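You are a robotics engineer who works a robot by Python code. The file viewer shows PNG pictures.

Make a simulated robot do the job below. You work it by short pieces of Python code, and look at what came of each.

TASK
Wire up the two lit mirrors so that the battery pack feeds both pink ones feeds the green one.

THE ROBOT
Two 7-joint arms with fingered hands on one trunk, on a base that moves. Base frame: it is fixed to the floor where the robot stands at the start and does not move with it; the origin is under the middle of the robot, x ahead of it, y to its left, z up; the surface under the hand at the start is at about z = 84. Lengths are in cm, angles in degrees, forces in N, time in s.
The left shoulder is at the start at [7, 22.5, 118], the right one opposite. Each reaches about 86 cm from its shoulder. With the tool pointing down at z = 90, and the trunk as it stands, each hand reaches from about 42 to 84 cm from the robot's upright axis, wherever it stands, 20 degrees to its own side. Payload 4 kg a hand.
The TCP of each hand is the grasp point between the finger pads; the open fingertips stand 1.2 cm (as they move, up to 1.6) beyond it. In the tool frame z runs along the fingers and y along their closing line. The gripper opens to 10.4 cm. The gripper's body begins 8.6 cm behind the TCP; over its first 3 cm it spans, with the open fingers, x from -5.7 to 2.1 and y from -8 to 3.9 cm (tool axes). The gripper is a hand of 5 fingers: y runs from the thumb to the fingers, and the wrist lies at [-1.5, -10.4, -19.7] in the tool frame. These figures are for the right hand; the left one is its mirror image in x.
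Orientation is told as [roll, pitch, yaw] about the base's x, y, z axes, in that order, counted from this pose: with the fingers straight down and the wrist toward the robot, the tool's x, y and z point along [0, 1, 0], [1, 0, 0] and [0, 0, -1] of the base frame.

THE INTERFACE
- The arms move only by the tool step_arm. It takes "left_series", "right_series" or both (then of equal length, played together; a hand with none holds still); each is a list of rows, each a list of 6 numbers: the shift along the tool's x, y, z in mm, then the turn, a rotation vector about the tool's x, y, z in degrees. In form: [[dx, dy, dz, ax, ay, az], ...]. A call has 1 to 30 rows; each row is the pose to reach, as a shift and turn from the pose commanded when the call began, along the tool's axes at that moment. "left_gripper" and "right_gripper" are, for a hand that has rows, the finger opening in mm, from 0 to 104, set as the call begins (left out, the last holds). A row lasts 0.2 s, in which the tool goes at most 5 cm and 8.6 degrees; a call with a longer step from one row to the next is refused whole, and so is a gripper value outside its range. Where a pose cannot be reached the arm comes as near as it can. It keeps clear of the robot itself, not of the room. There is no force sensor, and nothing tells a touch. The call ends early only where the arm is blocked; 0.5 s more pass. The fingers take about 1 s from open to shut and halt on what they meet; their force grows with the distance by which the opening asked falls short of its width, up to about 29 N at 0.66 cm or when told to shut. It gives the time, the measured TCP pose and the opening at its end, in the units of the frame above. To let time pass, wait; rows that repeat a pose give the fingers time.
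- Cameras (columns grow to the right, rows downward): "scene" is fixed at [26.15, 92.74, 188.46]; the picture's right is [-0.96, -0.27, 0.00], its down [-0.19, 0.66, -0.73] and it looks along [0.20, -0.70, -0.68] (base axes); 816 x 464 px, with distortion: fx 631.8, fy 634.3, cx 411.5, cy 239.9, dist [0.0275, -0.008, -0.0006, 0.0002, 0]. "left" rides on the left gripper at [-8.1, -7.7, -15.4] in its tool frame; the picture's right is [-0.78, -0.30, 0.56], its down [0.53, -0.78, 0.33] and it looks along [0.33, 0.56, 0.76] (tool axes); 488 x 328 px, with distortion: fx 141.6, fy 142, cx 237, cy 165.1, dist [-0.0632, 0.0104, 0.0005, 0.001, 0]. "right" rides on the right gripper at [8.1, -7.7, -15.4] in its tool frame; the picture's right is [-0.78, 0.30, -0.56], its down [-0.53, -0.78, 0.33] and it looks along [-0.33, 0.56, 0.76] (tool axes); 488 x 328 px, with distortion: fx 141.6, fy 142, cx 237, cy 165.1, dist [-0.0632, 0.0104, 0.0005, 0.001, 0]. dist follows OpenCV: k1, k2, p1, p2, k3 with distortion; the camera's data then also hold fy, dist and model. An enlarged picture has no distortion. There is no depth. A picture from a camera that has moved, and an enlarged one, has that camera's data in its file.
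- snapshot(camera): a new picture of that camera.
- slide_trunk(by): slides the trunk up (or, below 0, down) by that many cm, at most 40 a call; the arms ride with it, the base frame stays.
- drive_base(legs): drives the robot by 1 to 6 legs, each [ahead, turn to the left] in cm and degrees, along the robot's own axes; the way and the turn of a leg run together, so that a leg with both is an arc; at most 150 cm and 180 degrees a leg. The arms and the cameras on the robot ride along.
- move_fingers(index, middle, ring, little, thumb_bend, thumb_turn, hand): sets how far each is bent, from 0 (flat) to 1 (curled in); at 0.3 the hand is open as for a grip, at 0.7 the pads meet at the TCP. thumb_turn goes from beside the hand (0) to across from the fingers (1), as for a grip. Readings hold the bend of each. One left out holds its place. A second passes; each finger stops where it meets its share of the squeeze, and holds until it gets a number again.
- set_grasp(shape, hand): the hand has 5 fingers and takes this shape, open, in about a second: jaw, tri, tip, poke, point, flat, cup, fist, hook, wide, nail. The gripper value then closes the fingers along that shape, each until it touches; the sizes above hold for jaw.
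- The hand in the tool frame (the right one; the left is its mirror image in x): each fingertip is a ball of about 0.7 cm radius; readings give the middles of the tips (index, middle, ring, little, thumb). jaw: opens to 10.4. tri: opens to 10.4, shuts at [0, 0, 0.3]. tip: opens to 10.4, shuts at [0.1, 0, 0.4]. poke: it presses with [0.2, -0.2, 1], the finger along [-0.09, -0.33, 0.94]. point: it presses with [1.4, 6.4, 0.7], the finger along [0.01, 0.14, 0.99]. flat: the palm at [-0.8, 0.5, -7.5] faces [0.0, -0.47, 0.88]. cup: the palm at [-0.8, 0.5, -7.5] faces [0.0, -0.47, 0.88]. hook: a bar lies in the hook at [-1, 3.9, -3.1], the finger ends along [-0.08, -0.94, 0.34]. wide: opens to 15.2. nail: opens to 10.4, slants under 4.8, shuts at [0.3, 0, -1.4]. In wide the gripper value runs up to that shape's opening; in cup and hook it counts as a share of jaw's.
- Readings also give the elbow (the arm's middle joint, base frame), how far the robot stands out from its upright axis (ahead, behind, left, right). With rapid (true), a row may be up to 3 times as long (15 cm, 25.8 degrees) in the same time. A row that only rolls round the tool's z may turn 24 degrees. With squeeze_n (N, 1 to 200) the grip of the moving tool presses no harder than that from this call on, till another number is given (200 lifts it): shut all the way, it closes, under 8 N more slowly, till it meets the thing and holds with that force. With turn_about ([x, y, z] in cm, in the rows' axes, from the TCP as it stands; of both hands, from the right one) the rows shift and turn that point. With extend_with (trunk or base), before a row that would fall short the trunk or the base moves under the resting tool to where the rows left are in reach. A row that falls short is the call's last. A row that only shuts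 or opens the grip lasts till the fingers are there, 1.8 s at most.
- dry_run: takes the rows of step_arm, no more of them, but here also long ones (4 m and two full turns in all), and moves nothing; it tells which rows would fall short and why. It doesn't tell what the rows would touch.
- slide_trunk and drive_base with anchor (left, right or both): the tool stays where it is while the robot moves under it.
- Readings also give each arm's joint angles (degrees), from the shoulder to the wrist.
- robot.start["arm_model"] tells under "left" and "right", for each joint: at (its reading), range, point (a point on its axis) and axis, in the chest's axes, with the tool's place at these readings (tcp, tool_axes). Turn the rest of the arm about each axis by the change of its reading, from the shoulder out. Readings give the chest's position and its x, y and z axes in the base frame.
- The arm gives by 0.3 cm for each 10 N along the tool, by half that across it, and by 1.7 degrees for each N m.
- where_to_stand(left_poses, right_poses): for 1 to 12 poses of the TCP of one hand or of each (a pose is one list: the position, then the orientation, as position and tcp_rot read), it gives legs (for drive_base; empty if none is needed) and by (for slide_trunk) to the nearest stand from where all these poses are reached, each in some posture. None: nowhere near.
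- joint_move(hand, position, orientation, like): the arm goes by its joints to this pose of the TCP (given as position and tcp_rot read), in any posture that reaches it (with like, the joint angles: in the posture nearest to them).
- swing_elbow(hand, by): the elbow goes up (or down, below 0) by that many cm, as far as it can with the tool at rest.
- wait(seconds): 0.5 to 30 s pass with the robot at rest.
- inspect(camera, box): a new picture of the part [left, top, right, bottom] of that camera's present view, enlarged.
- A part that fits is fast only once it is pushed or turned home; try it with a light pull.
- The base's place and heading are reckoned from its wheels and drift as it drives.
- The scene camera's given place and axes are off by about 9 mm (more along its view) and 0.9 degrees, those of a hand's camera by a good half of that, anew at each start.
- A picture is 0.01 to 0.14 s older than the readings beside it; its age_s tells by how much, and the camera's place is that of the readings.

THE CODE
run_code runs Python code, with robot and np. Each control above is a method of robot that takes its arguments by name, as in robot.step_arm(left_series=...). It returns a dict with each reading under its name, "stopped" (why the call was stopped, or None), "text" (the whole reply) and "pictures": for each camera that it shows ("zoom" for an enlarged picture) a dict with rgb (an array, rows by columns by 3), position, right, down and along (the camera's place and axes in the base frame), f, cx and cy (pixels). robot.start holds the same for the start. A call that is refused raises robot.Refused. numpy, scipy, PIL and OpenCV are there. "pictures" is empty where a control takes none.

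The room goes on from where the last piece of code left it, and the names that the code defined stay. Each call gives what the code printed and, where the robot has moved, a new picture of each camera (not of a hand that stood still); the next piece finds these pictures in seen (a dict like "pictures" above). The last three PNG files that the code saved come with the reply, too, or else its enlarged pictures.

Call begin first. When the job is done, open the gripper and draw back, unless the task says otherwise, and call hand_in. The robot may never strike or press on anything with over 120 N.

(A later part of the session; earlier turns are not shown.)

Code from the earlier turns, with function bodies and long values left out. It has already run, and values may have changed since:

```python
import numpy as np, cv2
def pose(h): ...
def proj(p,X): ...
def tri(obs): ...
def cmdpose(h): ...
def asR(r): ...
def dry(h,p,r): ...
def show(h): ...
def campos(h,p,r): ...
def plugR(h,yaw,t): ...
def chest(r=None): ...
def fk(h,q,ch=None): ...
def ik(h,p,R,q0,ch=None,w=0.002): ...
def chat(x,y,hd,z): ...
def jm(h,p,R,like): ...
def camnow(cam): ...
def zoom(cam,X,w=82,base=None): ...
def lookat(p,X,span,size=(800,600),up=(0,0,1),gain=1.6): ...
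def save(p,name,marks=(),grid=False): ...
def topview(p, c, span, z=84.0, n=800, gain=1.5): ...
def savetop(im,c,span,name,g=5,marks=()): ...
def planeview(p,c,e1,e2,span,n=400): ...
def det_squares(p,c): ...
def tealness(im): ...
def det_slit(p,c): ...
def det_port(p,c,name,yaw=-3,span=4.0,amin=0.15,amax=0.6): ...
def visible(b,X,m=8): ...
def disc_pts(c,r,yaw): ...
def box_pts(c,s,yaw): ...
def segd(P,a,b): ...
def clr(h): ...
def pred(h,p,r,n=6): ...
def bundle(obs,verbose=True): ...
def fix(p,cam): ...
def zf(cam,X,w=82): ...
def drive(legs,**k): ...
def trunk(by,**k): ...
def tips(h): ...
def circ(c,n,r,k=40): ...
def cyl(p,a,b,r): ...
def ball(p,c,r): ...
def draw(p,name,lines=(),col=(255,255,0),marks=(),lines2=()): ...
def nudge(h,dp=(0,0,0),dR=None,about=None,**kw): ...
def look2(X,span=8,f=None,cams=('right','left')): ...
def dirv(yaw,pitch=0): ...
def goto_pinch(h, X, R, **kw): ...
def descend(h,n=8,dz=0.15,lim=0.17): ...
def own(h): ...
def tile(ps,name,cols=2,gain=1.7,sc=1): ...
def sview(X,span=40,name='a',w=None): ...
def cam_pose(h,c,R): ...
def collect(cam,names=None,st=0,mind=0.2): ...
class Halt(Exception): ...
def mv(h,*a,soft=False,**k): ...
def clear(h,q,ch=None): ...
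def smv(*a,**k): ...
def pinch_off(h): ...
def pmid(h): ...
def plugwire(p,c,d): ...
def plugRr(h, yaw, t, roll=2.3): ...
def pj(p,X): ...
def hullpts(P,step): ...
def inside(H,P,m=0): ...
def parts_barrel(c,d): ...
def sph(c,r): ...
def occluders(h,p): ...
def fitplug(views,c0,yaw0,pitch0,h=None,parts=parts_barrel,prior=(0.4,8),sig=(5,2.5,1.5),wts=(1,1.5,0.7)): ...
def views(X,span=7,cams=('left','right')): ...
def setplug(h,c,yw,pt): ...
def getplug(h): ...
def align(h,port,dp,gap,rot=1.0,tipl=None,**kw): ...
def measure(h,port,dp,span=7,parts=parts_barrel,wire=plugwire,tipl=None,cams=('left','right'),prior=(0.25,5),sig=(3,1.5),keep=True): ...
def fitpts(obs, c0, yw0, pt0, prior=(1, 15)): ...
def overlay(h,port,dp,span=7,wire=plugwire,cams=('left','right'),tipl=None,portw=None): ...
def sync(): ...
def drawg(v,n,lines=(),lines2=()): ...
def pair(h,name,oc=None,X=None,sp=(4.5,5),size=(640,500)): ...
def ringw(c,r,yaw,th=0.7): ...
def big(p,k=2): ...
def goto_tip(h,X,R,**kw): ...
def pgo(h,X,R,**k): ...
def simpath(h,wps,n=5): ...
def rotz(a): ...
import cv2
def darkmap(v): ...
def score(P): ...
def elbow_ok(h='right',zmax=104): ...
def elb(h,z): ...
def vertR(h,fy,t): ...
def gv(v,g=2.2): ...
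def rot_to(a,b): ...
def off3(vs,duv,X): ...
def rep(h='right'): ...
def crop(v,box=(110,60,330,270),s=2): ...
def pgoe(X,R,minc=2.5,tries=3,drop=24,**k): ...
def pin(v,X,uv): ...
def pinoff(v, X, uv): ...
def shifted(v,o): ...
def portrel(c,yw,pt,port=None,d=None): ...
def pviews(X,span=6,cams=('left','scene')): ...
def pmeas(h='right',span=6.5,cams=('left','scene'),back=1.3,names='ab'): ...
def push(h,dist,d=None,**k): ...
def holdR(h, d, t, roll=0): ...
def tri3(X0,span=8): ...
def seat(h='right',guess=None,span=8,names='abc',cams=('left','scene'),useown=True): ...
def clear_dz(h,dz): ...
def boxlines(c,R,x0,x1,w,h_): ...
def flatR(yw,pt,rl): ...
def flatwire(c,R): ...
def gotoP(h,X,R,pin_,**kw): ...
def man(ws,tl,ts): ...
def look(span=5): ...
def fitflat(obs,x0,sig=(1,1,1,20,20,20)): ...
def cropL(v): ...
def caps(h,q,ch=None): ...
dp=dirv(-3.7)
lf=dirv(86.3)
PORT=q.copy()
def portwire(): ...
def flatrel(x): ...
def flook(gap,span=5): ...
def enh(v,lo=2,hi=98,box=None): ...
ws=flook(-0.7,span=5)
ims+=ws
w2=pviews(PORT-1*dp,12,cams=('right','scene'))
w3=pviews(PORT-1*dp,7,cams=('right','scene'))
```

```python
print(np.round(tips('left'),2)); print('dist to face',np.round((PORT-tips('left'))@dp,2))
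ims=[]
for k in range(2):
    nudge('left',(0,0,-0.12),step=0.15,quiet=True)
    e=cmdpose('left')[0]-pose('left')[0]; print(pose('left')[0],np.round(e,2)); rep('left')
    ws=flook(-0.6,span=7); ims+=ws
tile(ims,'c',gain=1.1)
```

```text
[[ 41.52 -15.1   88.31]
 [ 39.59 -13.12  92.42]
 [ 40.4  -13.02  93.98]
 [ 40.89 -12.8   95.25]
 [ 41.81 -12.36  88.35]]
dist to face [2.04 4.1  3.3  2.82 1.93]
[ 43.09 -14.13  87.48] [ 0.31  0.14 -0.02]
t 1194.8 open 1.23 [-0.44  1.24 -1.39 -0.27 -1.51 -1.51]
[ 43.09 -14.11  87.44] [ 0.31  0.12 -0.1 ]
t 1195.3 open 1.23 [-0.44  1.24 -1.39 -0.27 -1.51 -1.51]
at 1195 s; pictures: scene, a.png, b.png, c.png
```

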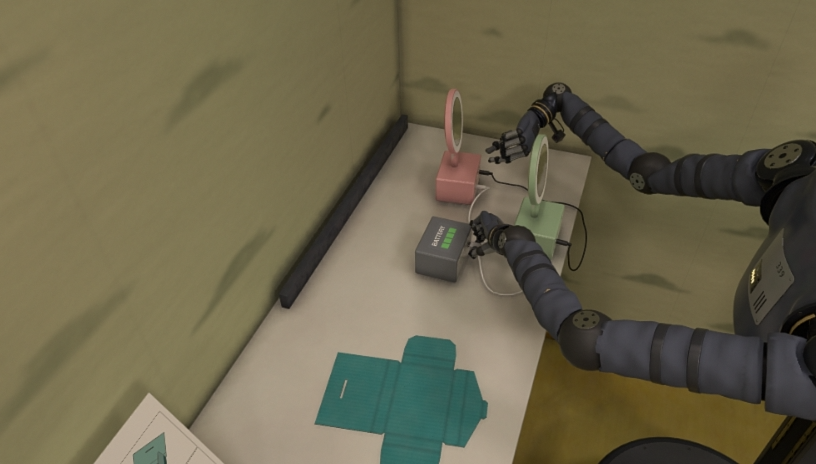

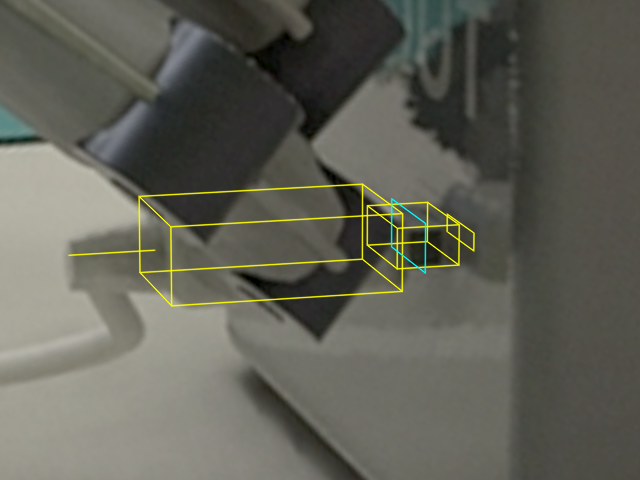

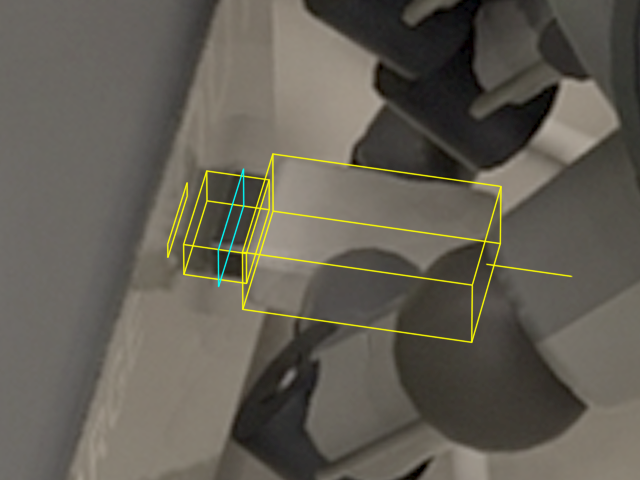

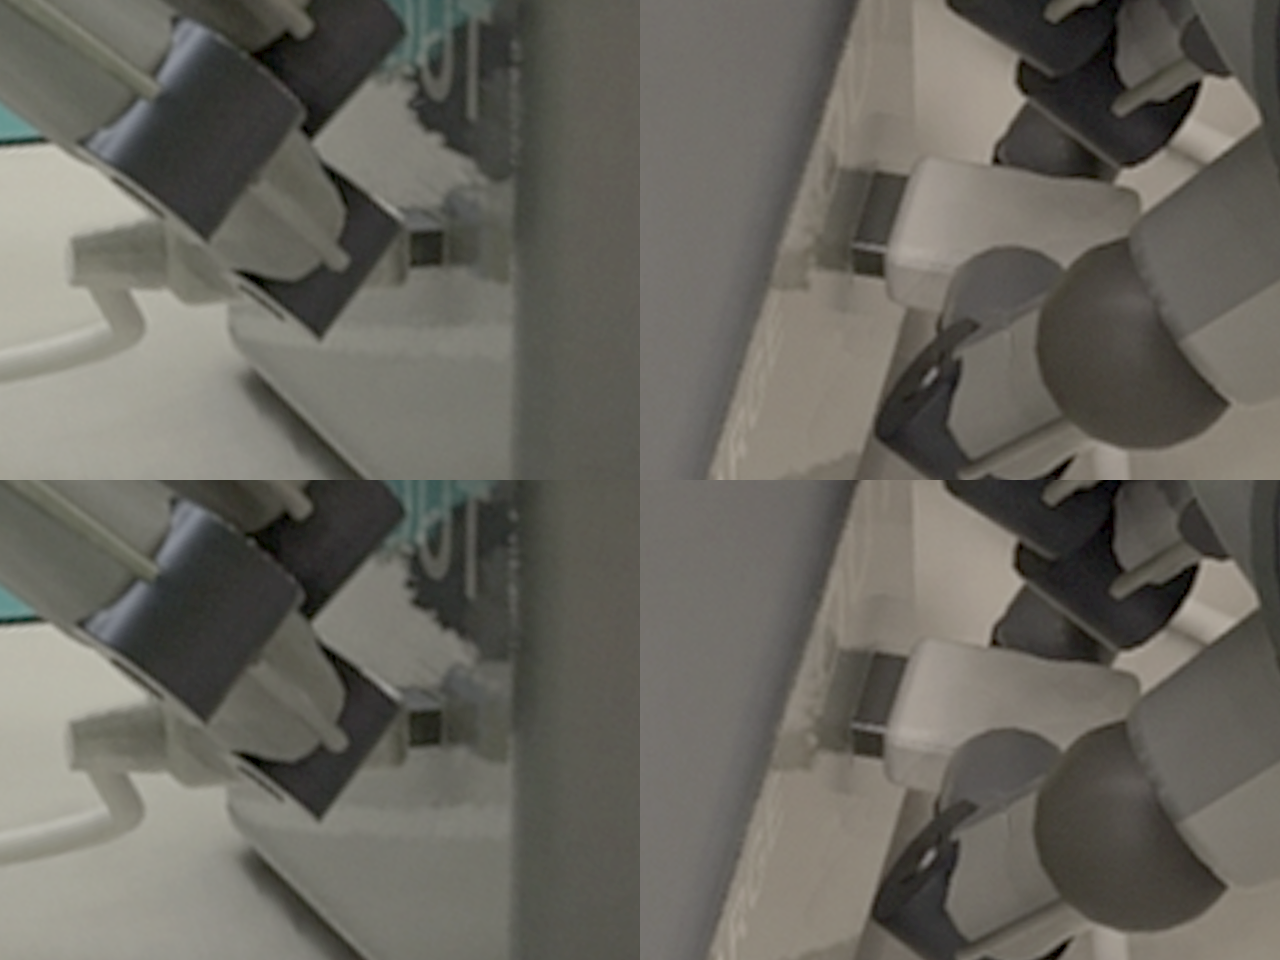

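```python
ims=[]
nudge('left',(0,0,0.1),step=0.15,quiet=True)
push('left',-0.4)
print(pose('left')[0])
ws=flook(-0.55,span=5); ims+=ws
push('left',-0.25)
print(pose('left')[0])
ws=flook(-0.55,span=5); ims+=ws
tile(ims,'c',gain=1.1)
```

```text
cmd-meas along -0.05 [-0.05 -0.03  0.04]
t 1196.5 open 1.15 [-0.42  1.27 -1.38 -0.23 -1.49 -1.46]
[ 43.05 -13.94  87.4 ]
cmd-meas along -0.14 [-0.15 -0.18  0.03]
t 1197.1 open 1.15 [-0.42  1.27 -1.38 -0.11 -1.41 -1.46]
[ 42.9  -13.77  87.41]
at 1197 s; pictures: scene, a.png, b.png, c.png
```

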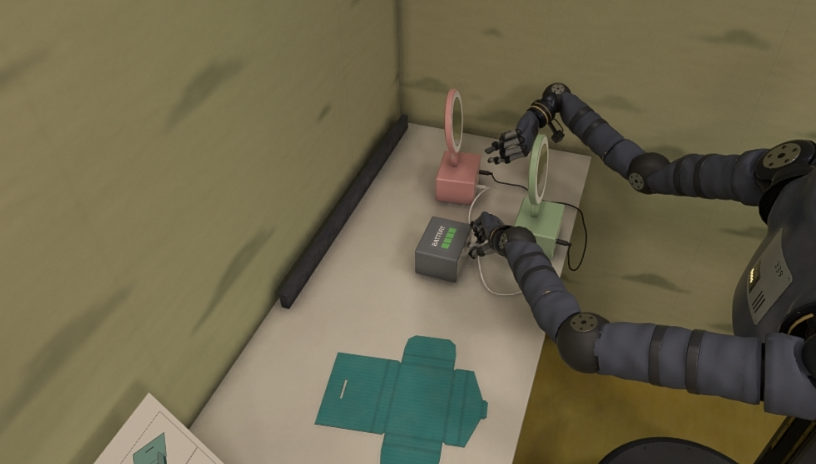

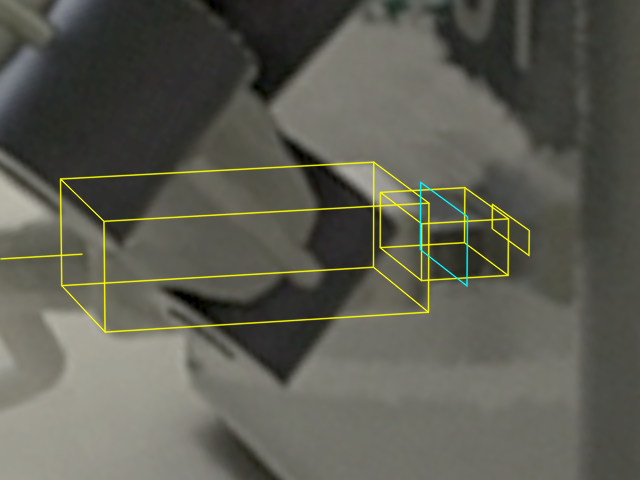

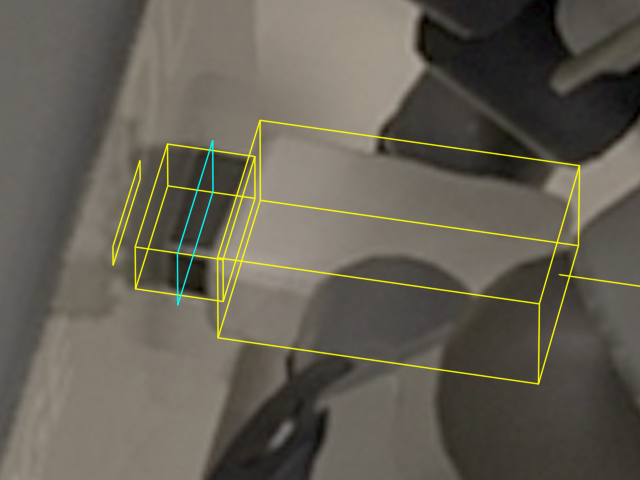

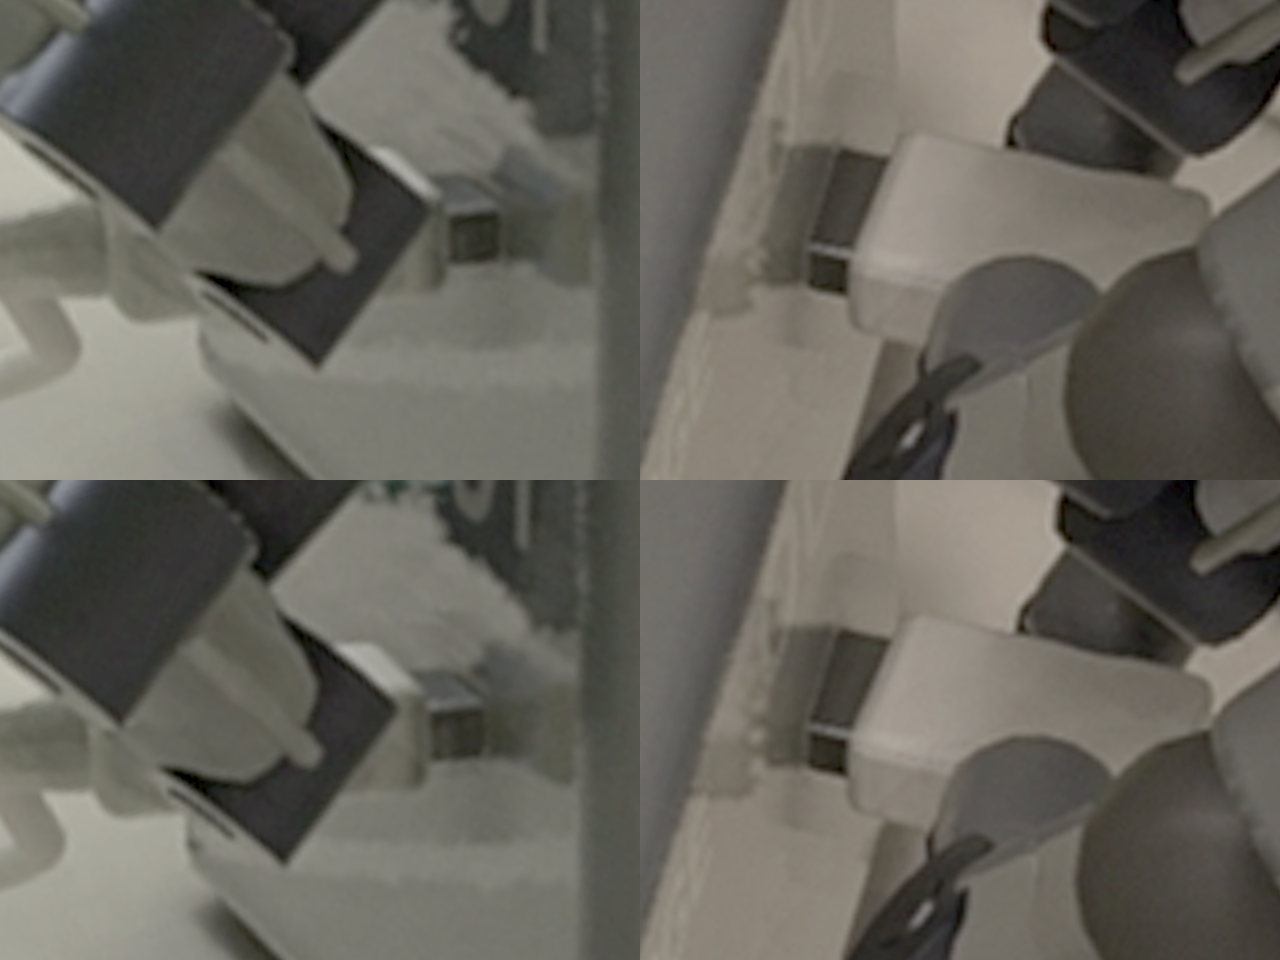

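```python
push('left',0.15)
mv('left',*cmdpose('left'),grip=21,squeeze_n=200,hold=3,quiet=True); rep('left')
ims=[]
ws=flook(-0.55,span=7); ims+=ws
nudge('left',-0.75*dp+np.array([0,0,0.05]),step=0.25,quiet=True); rep('left')
print(pose('left')[0],cmdpose('left')[0]); print(np.round(tips('left'),2))
ws=flook(-0.55,span=7); ims+=ws
tile(ims,'c',gain=1.1)
```

```text
cmd-meas along 0.01 [ 0.   -0.19  0.03]
t 1197.4 open 1.14 [-0.42  1.27 -1.38 -0.11 -1.41 -1.46]
t 1199.2 open 2.12 [-0.32  1.85 -1.24 -0.24 -1.83 -1.56]
t 1200.3 open 2.12 [-0.32  1.85 -1.24 -0.24 -1.83 -1.56]
[ 42.14 -13.82  87.52] [ 42.15 -13.91  87.49]
[[ 40.91 -15.53  88.32]
 [ 39.6  -12.92  91.54]
 [ 40.35 -12.61  93.19]
 [ 40.67 -12.47  94.49]
 [ 41.07 -11.84  88.39]]
at 1200 s; pictures: scene, left, a.png, b.png, c.png
```

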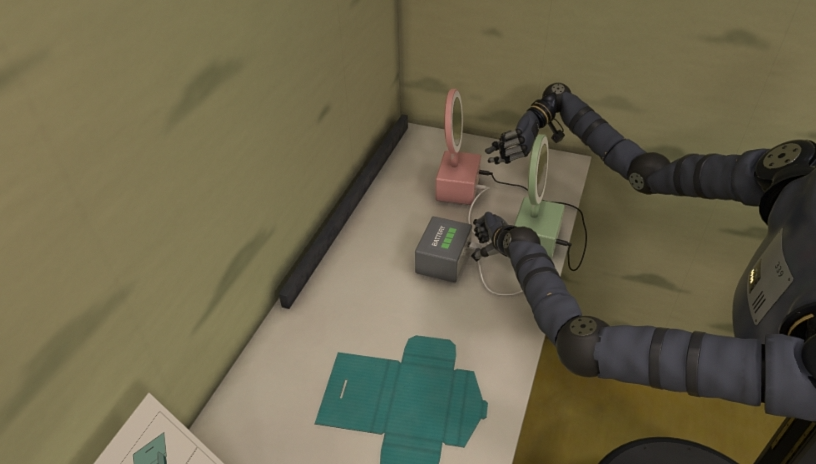

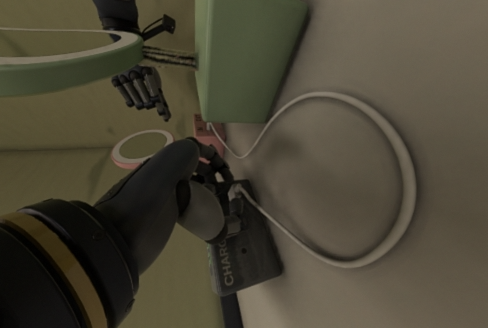

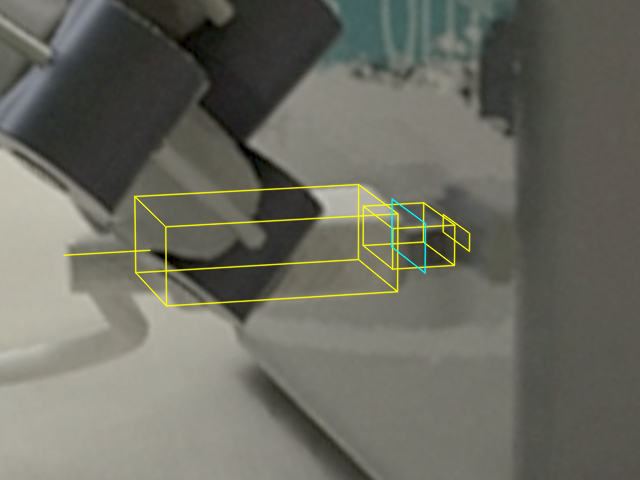

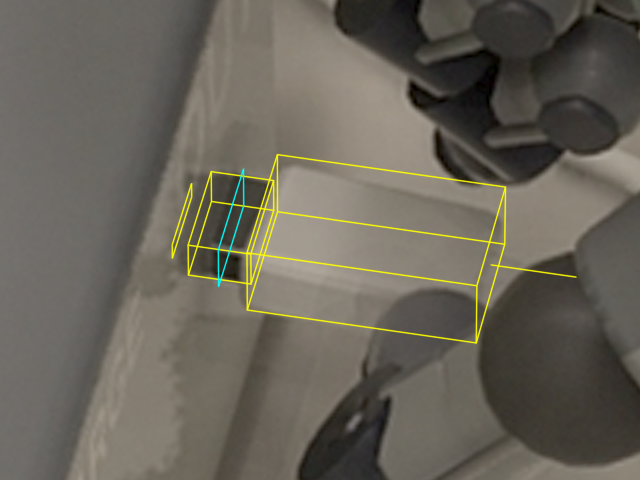

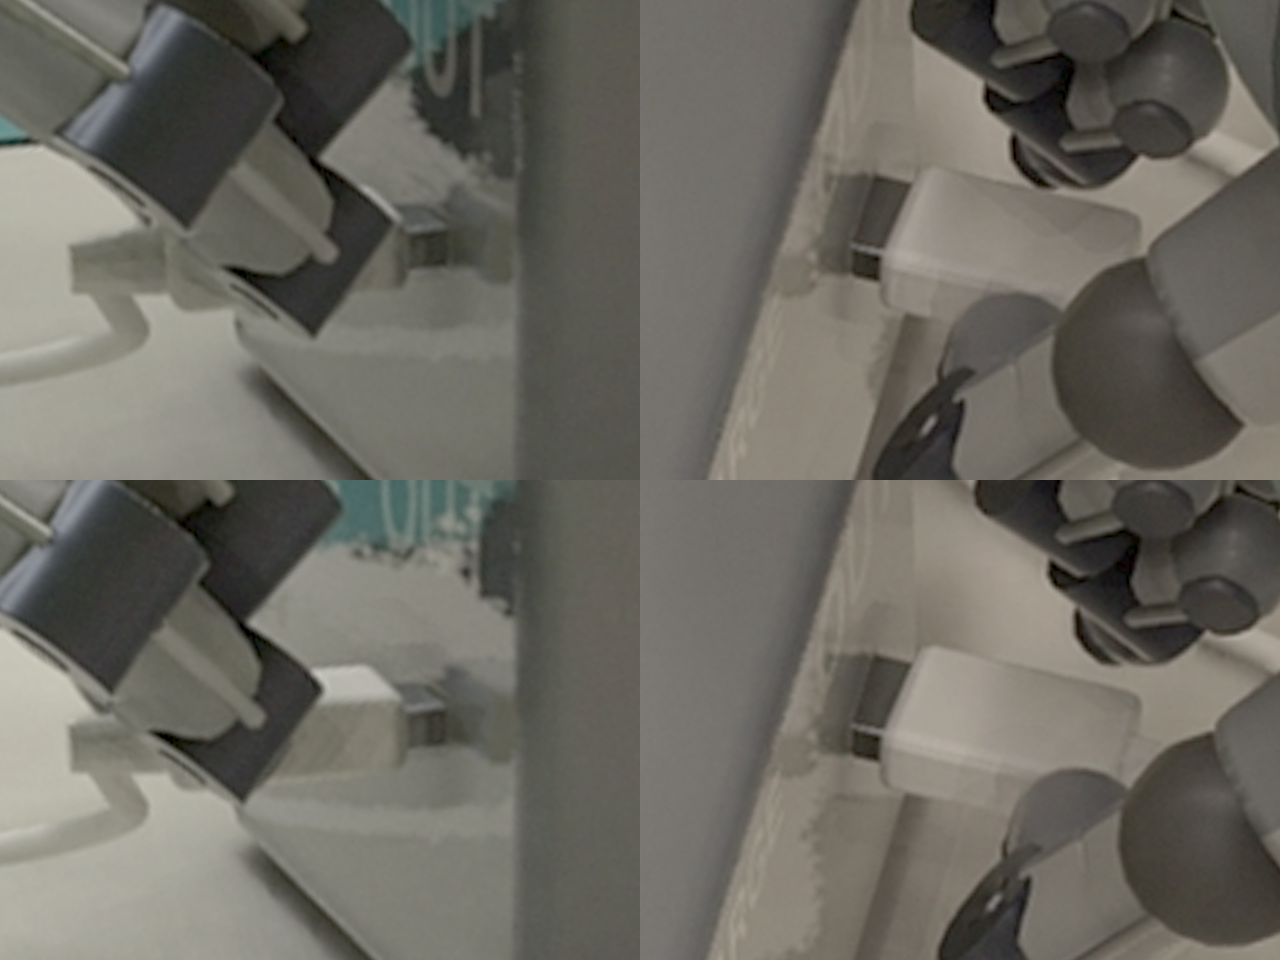

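```python
ims=[]
nudge('left',0.1*dp+np.array([0,0,-0.05]),step=0.25,quiet=True)
mv('left',*cmdpose('left'),grip=0,squeeze_n=8,hold=4,quiet=True); rep('left')
mv('left',*cmdpose('left'),grip=0,squeeze_n=12,hold=2,quiet=True); rep('left')
ws=flook(-0.55,span=7); ims+=ws
mv('left',*cmdpose('left'),grip=0,squeeze_n=16,hold=2,quiet=True); rep('left')
mv('left',*cmdpose('left'),grip=0,squeeze_n=20,hold=2,quiet=True); rep('left')
print(pose('left')[0],cmdpose('left')[0]); print(np.round(tips('left'),2))
ws=flook(-0.55,span=7); ims+=ws
tile(ims,'c',gain=1.1)
```

```text
t 1202.7 open 1.18 [-0.3   1.24 -1.3  -0.31 -1.48 -1.46]
t 1203.4 open 1.17 [-0.3   1.24 -1.3  -0.31 -1.48 -1.46]
t 1204.1 open 1.04 [-0.65  1.16 -1.29 -0.31 -1.48 -1.46]
t 1204.8 open 0.97 [-0.25  1.34 -1.17 -0.14 -1.48 -1.52]
[ 42.11 -13.91  87.47] [ 42.25 -13.92  87.44]
[[ 41.02 -15.11  88.24]
 [ 38.82 -12.99  92.35]
 [ 39.62 -12.82  93.88]
 [ 40.08 -12.8   95.18]
 [ 41.12 -12.28  88.4 ]]
at 1205 s; pictures: scene, left, a.png, b.png, c.png
```

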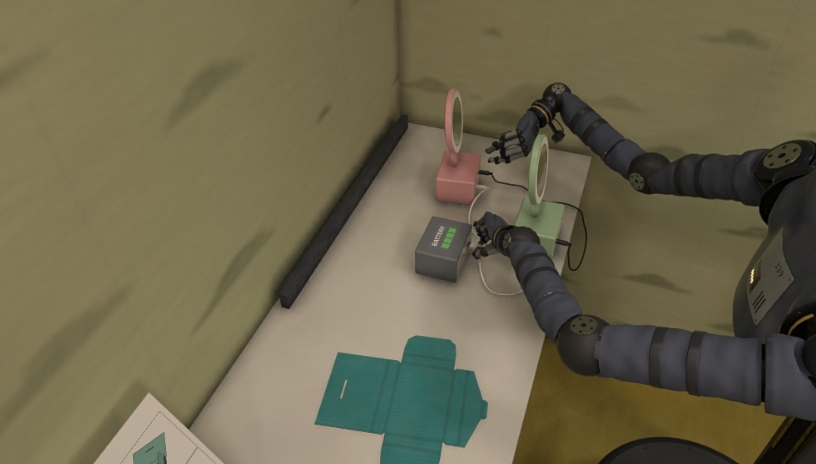

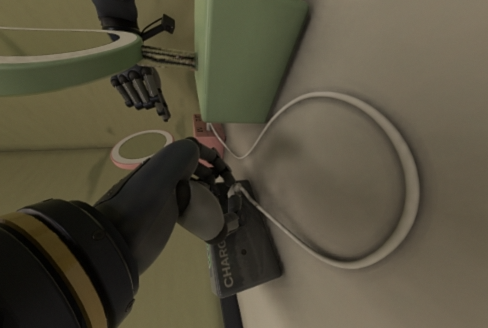

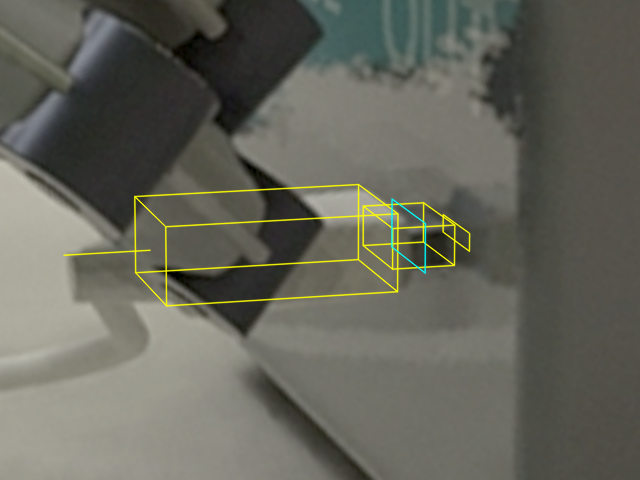

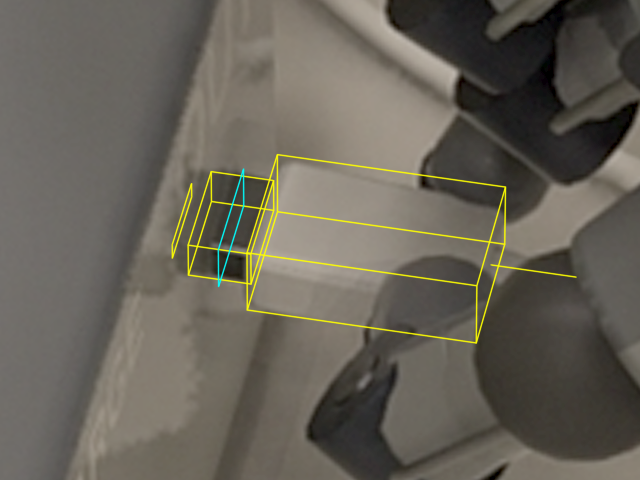

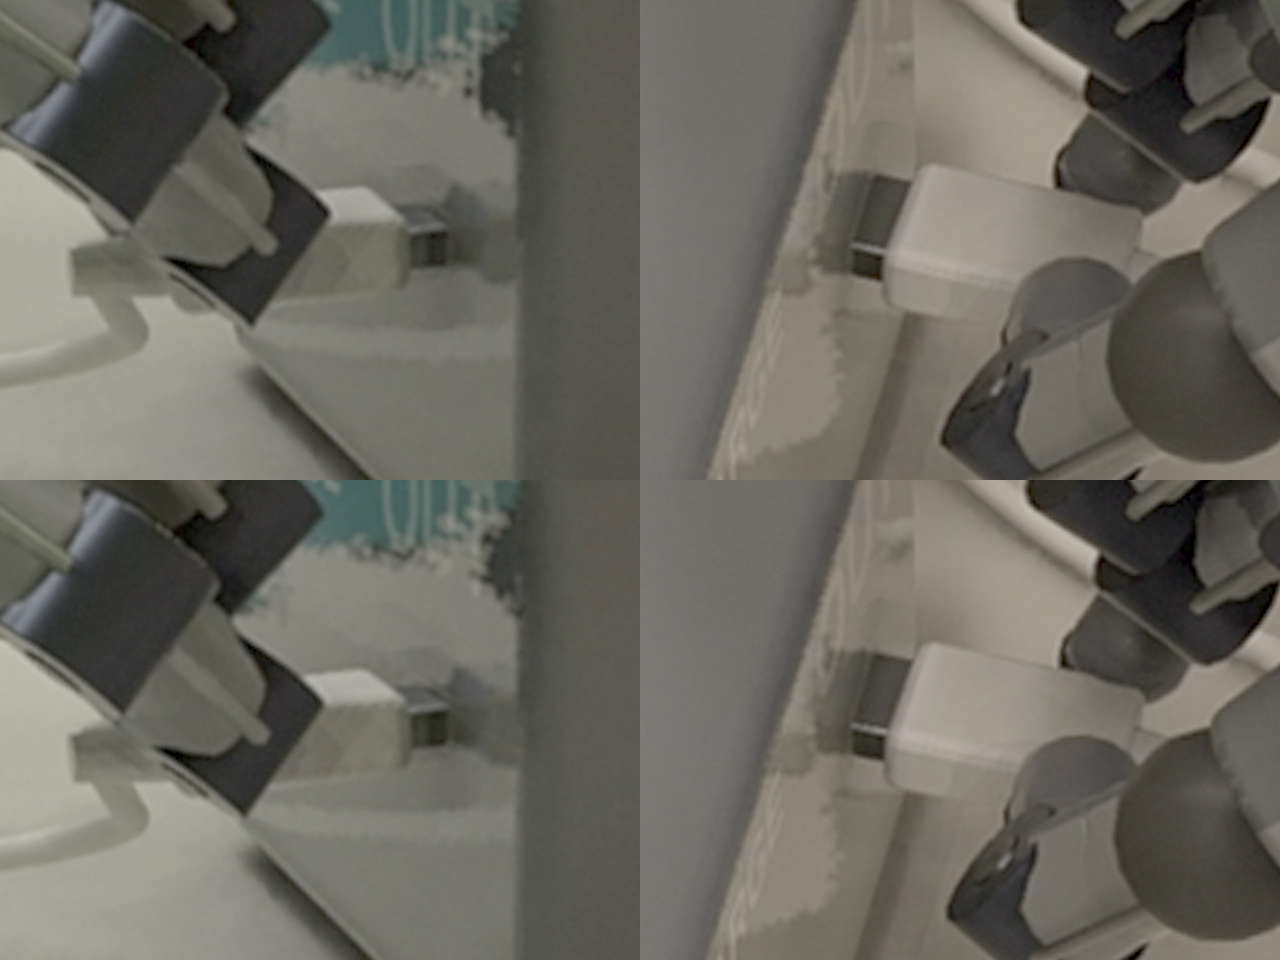

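```python
ims=[]
nudge('left',-0.08*lf+np.array([0,0,0.12]),step=0.15,quiet=True)
for k in range(2):
    push('left',0.35)
    print(pose('left')[0], cmdpose('left')[0])
    ws=flook(-0.6,span=7); ims+=ws
tile(ims,'c',gain=1.1)
```

```text
cmd-meas along 0.44 [ 0.44 -0.03 -0.17]
t 1206.2 open 1.0 [-0.37  1.19 -1.33 -0.41 -1.46 -1.54]
[ 42.16 -13.99  87.73] [ 42.6  -14.02  87.56]
cmd-meas along 0.57 [ 0.58  0.03 -0.16]
t 1207.0 open 1.03 [-0.37  1.19 -1.33 -0.53 -1.49 -1.46]
[ 42.37 -14.07  87.72] [ 42.95 -14.04  87.56]
at 1207 s; pictures: scene, a.png, b.png, c.png
```

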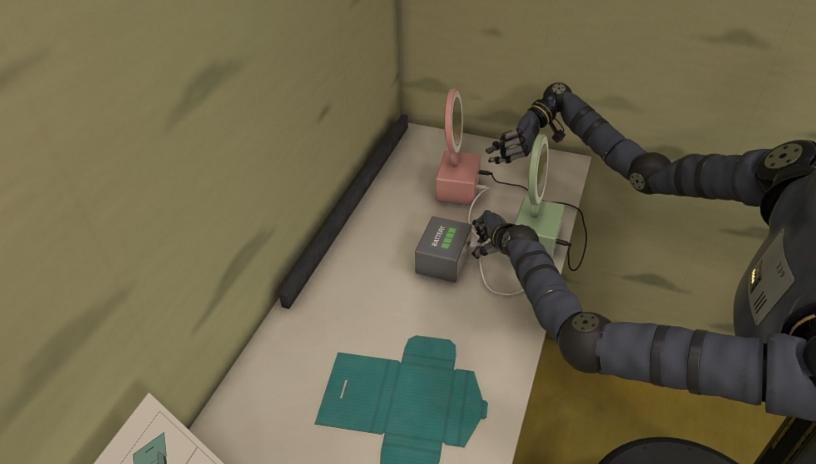

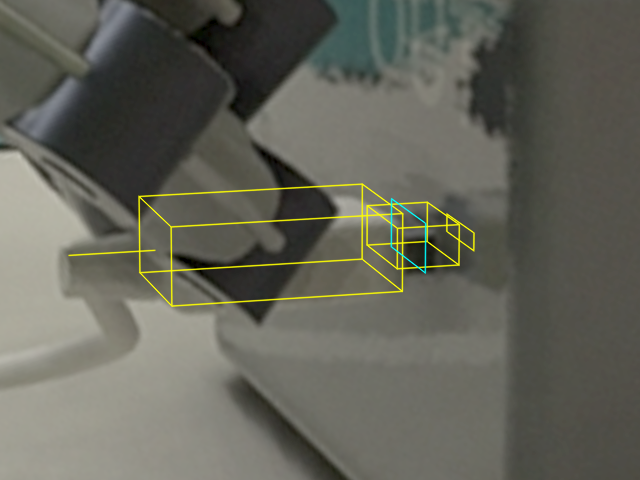

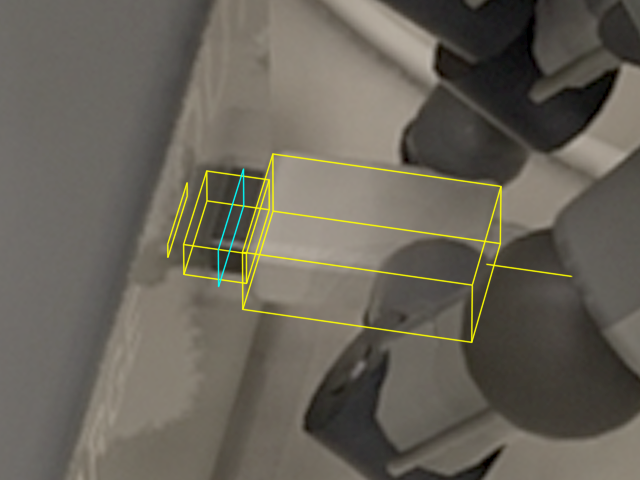

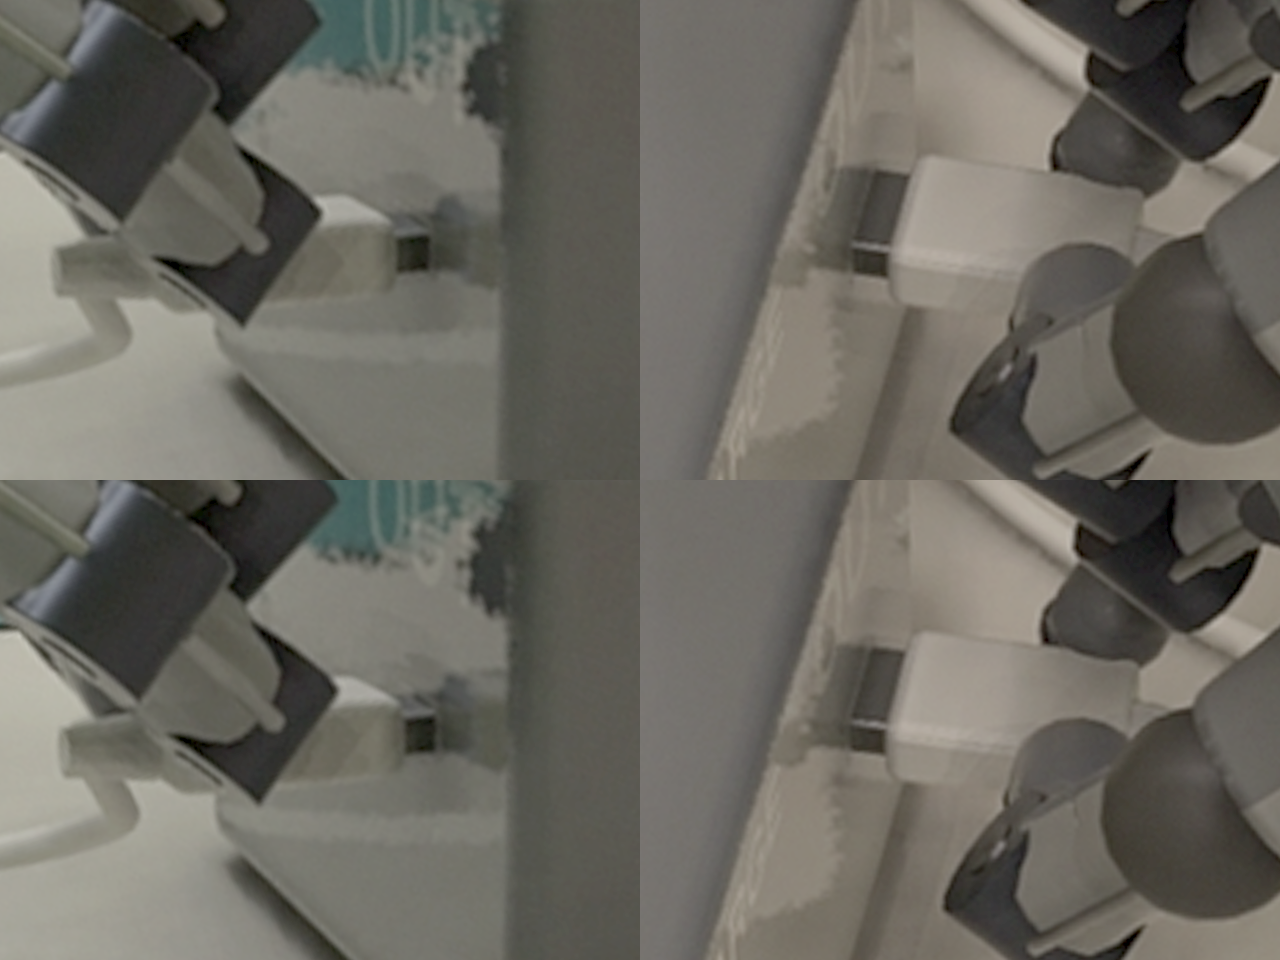

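```python
ims=[]
for k in range(2):
    push('left',0.25)
    print(pose('left')[0], cmdpose('left')[0])
    ws=flook(-0.6,span=7); ims+=ws
tile(ims,'c',gain=1.1)
```

```text
cmd-meas along 0.48 [ 0.49  0.24 -0.09]
t 1207.7 open 1.04 [-0.37  1.19 -1.33 -0.53 -1.49 -1.46]
[ 42.7  -14.3   87.65] [ 43.19 -14.06  87.56]
cmd-meas along 0.58 [ 0.58  0.12 -0.17]
t 1208.3 open 1.04 [-0.37  1.19 -1.33 -0.53 -1.49 -1.46]
[ 42.86 -14.19  87.73] [ 43.44 -14.07  87.56]
at 1208 s; pictures: scene, left, a.png, b.png, c.png
```

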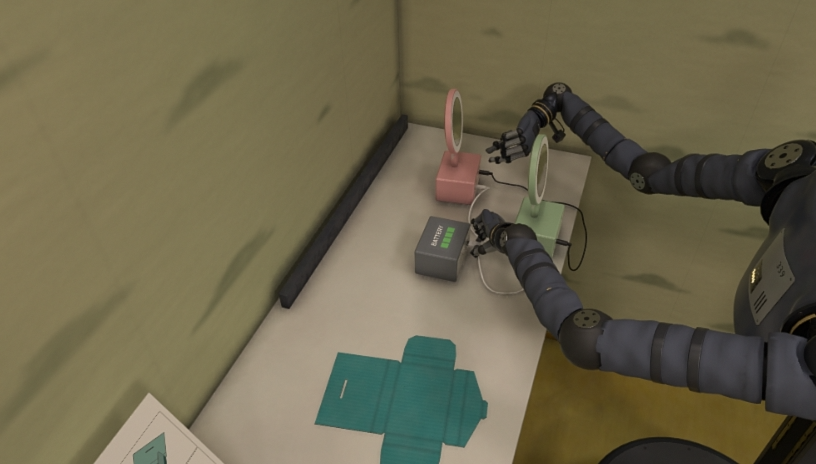

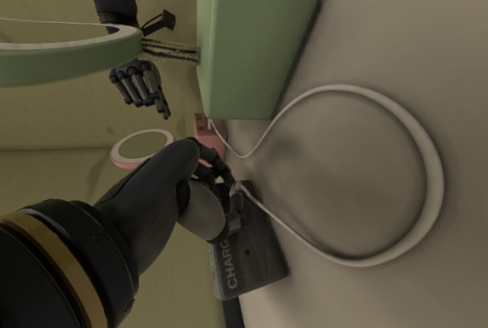

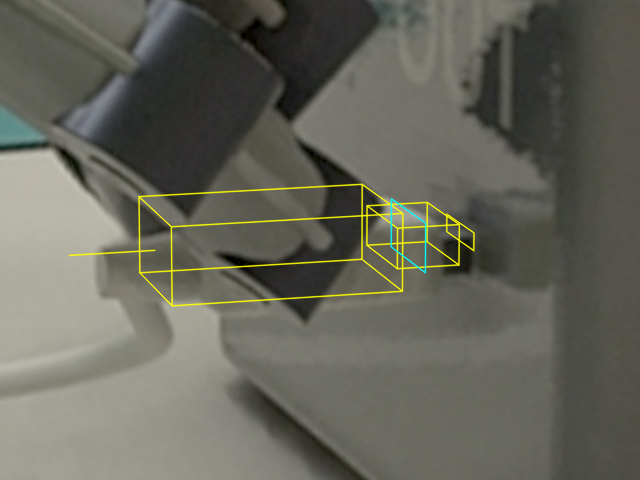

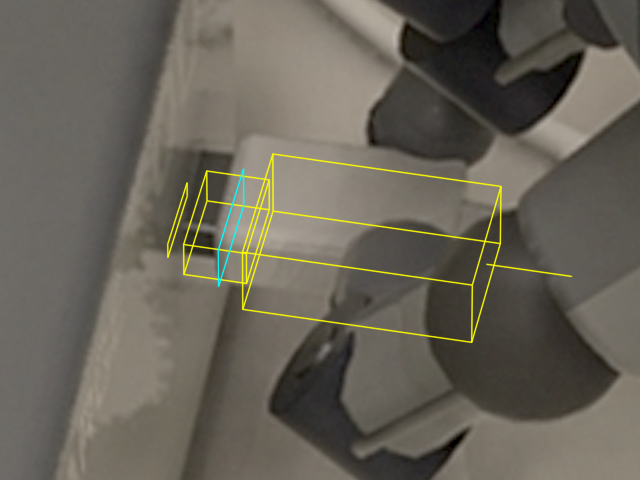

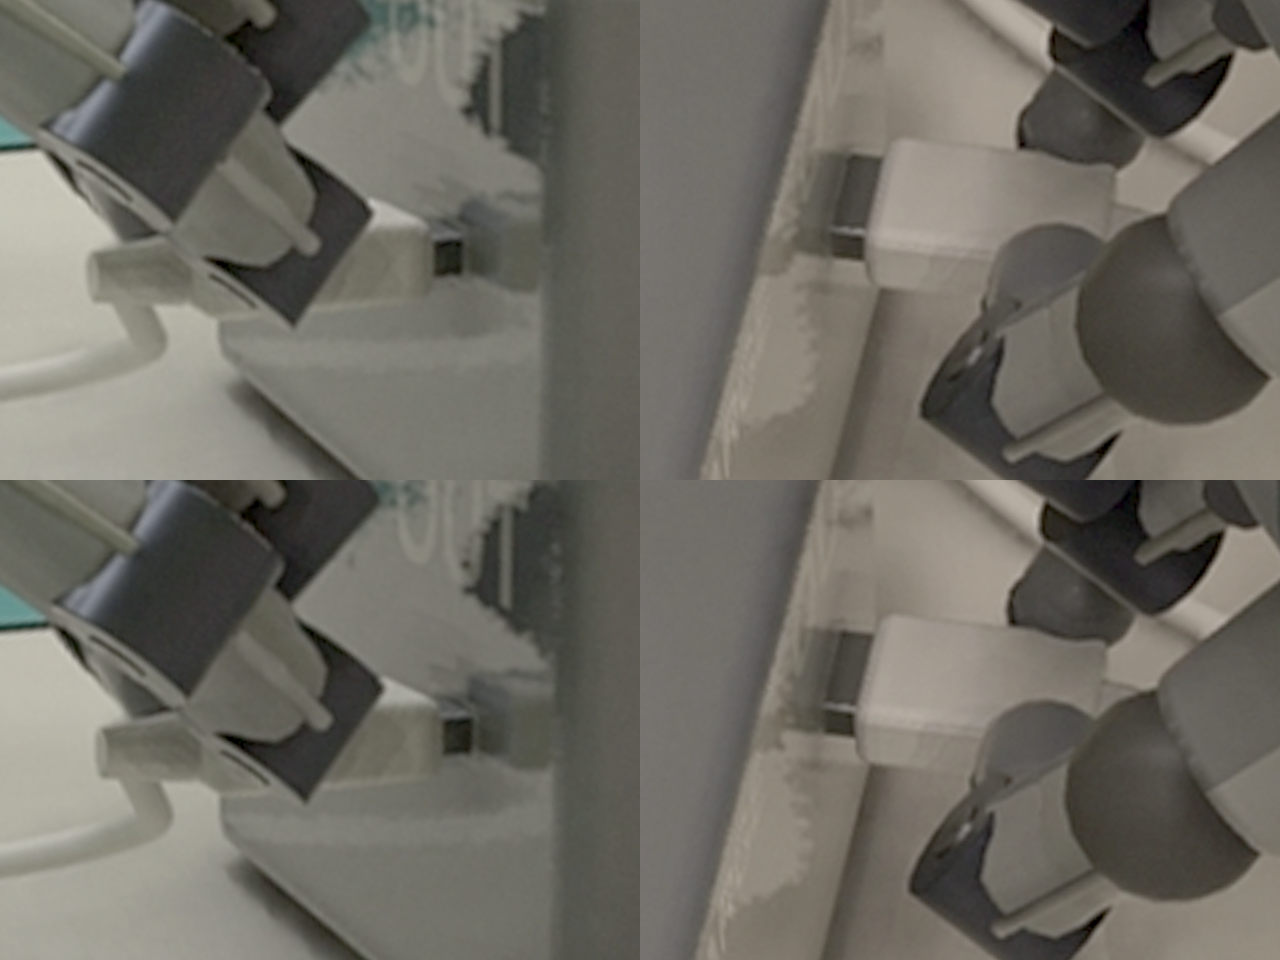

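```python
push('left',-0.5)
a=robot.inspect(camera='scene',box=[420,80,500,160])['pictures']['zoom']
b=robot.inspect(camera='scene',box=[500,130,580,210])['pictures']['zoom']
c=robot.inspect(camera='scene',box=[420,140,500,220])['pictures']['zoom']
d=robot.inspect(camera='scene',box=[410,205,490,285])['pictures']['zoom']
print(a['rgb'].shape)
tile([cv2.resize(x['rgb'],(560,560)) for x in (a,b,c,d)],'c')
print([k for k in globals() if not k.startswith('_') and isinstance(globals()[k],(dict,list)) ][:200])
```

```text
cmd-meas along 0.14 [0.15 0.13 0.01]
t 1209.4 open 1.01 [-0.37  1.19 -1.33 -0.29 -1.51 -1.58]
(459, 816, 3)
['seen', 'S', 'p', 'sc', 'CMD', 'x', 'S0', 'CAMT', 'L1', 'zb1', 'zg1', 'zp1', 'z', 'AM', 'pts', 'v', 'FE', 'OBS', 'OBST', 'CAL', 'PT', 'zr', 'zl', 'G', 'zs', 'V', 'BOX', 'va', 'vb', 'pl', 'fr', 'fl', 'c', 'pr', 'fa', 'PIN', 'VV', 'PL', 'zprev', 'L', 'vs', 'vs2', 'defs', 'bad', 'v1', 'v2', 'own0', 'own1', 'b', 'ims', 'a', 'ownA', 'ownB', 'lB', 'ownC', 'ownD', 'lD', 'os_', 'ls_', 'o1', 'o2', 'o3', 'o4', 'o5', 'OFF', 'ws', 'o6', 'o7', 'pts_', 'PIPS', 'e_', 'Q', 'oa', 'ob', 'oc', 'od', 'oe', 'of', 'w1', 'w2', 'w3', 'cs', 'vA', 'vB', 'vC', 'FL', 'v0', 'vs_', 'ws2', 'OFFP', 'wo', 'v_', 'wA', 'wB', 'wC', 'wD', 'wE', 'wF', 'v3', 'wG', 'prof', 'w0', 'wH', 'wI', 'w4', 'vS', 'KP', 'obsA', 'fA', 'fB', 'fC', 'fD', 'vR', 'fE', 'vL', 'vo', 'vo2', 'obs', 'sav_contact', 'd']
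at 1209 s; pictures: scene, c.png
```

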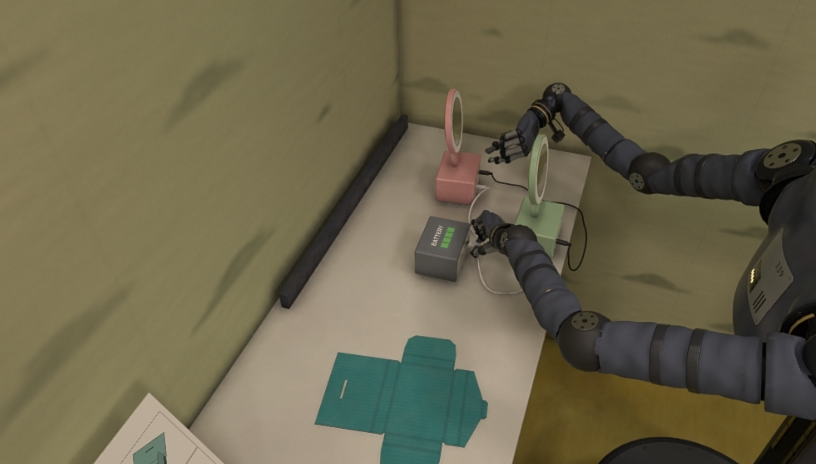

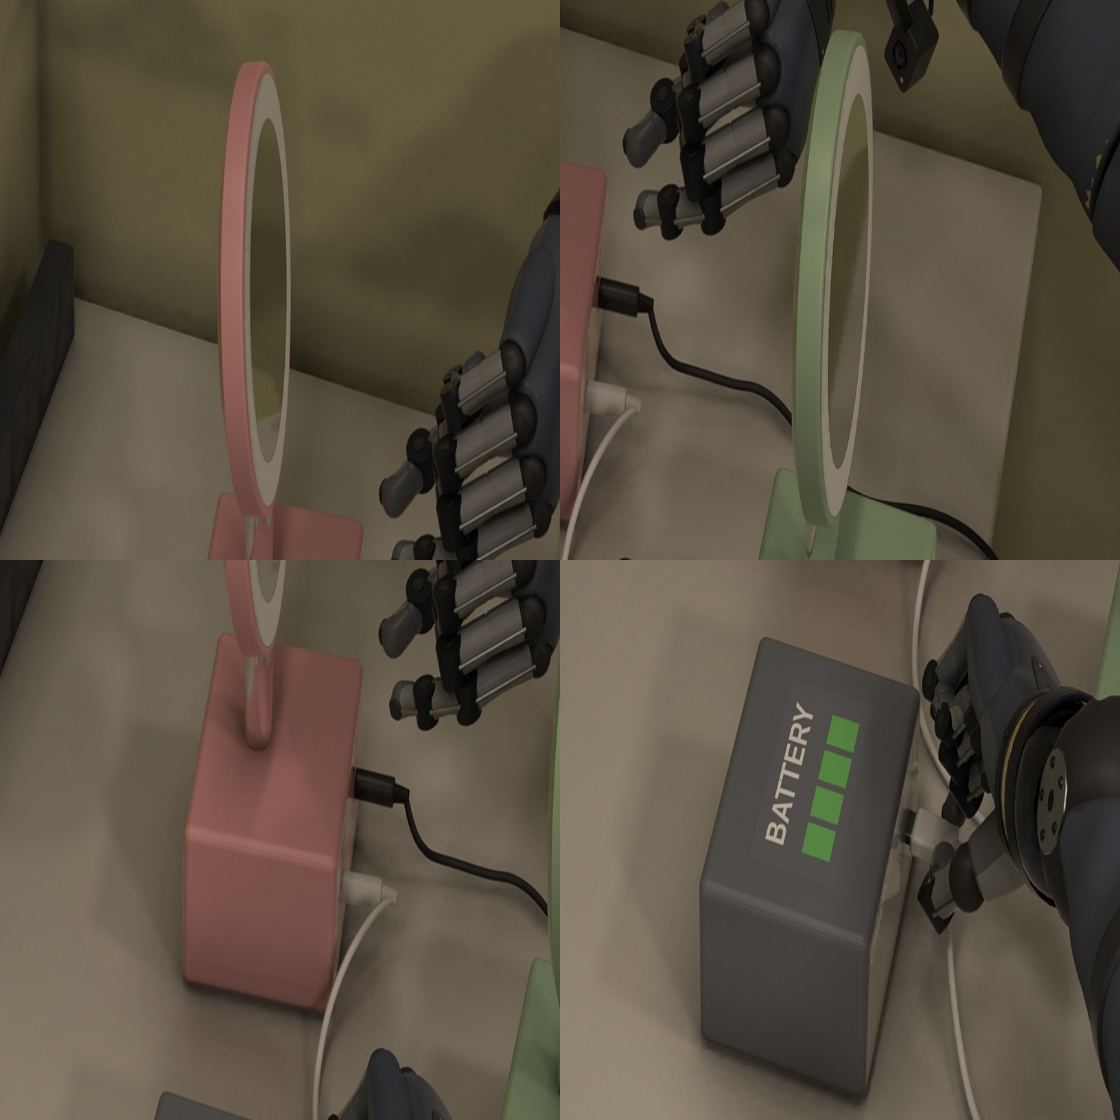

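```python
names=['w0','wH','wI','w4','vS','obsA','fA','fB','fC','fD','vR','fE','vL','vo','vo2','obs','FL']
sheet=[]
for n in names:
    x=globals()[n]
    xs=x if isinstance(x,list) else [x]
    for i,y in enumerate(xs):
        if isinstance(y,dict) and 'rgb' in y:
            im=np.clip(255*(y['rgb']/255.)**(1/1.4),0,255).astype(np.uint8)
            im=cv2.resize(im,(320,240)); cv2.putText(im,f'{n}[{i}]',(3,15),0,0.5,(255,255,0),1); sheet.append(im)
print(len(sheet))
tile(sheet[:25],'a',cols=5)
if len(sheet)>25: tile(sheet[25:50],'b',cols=5)
```

```text
15
at 1209 s; pictures: a.png
```

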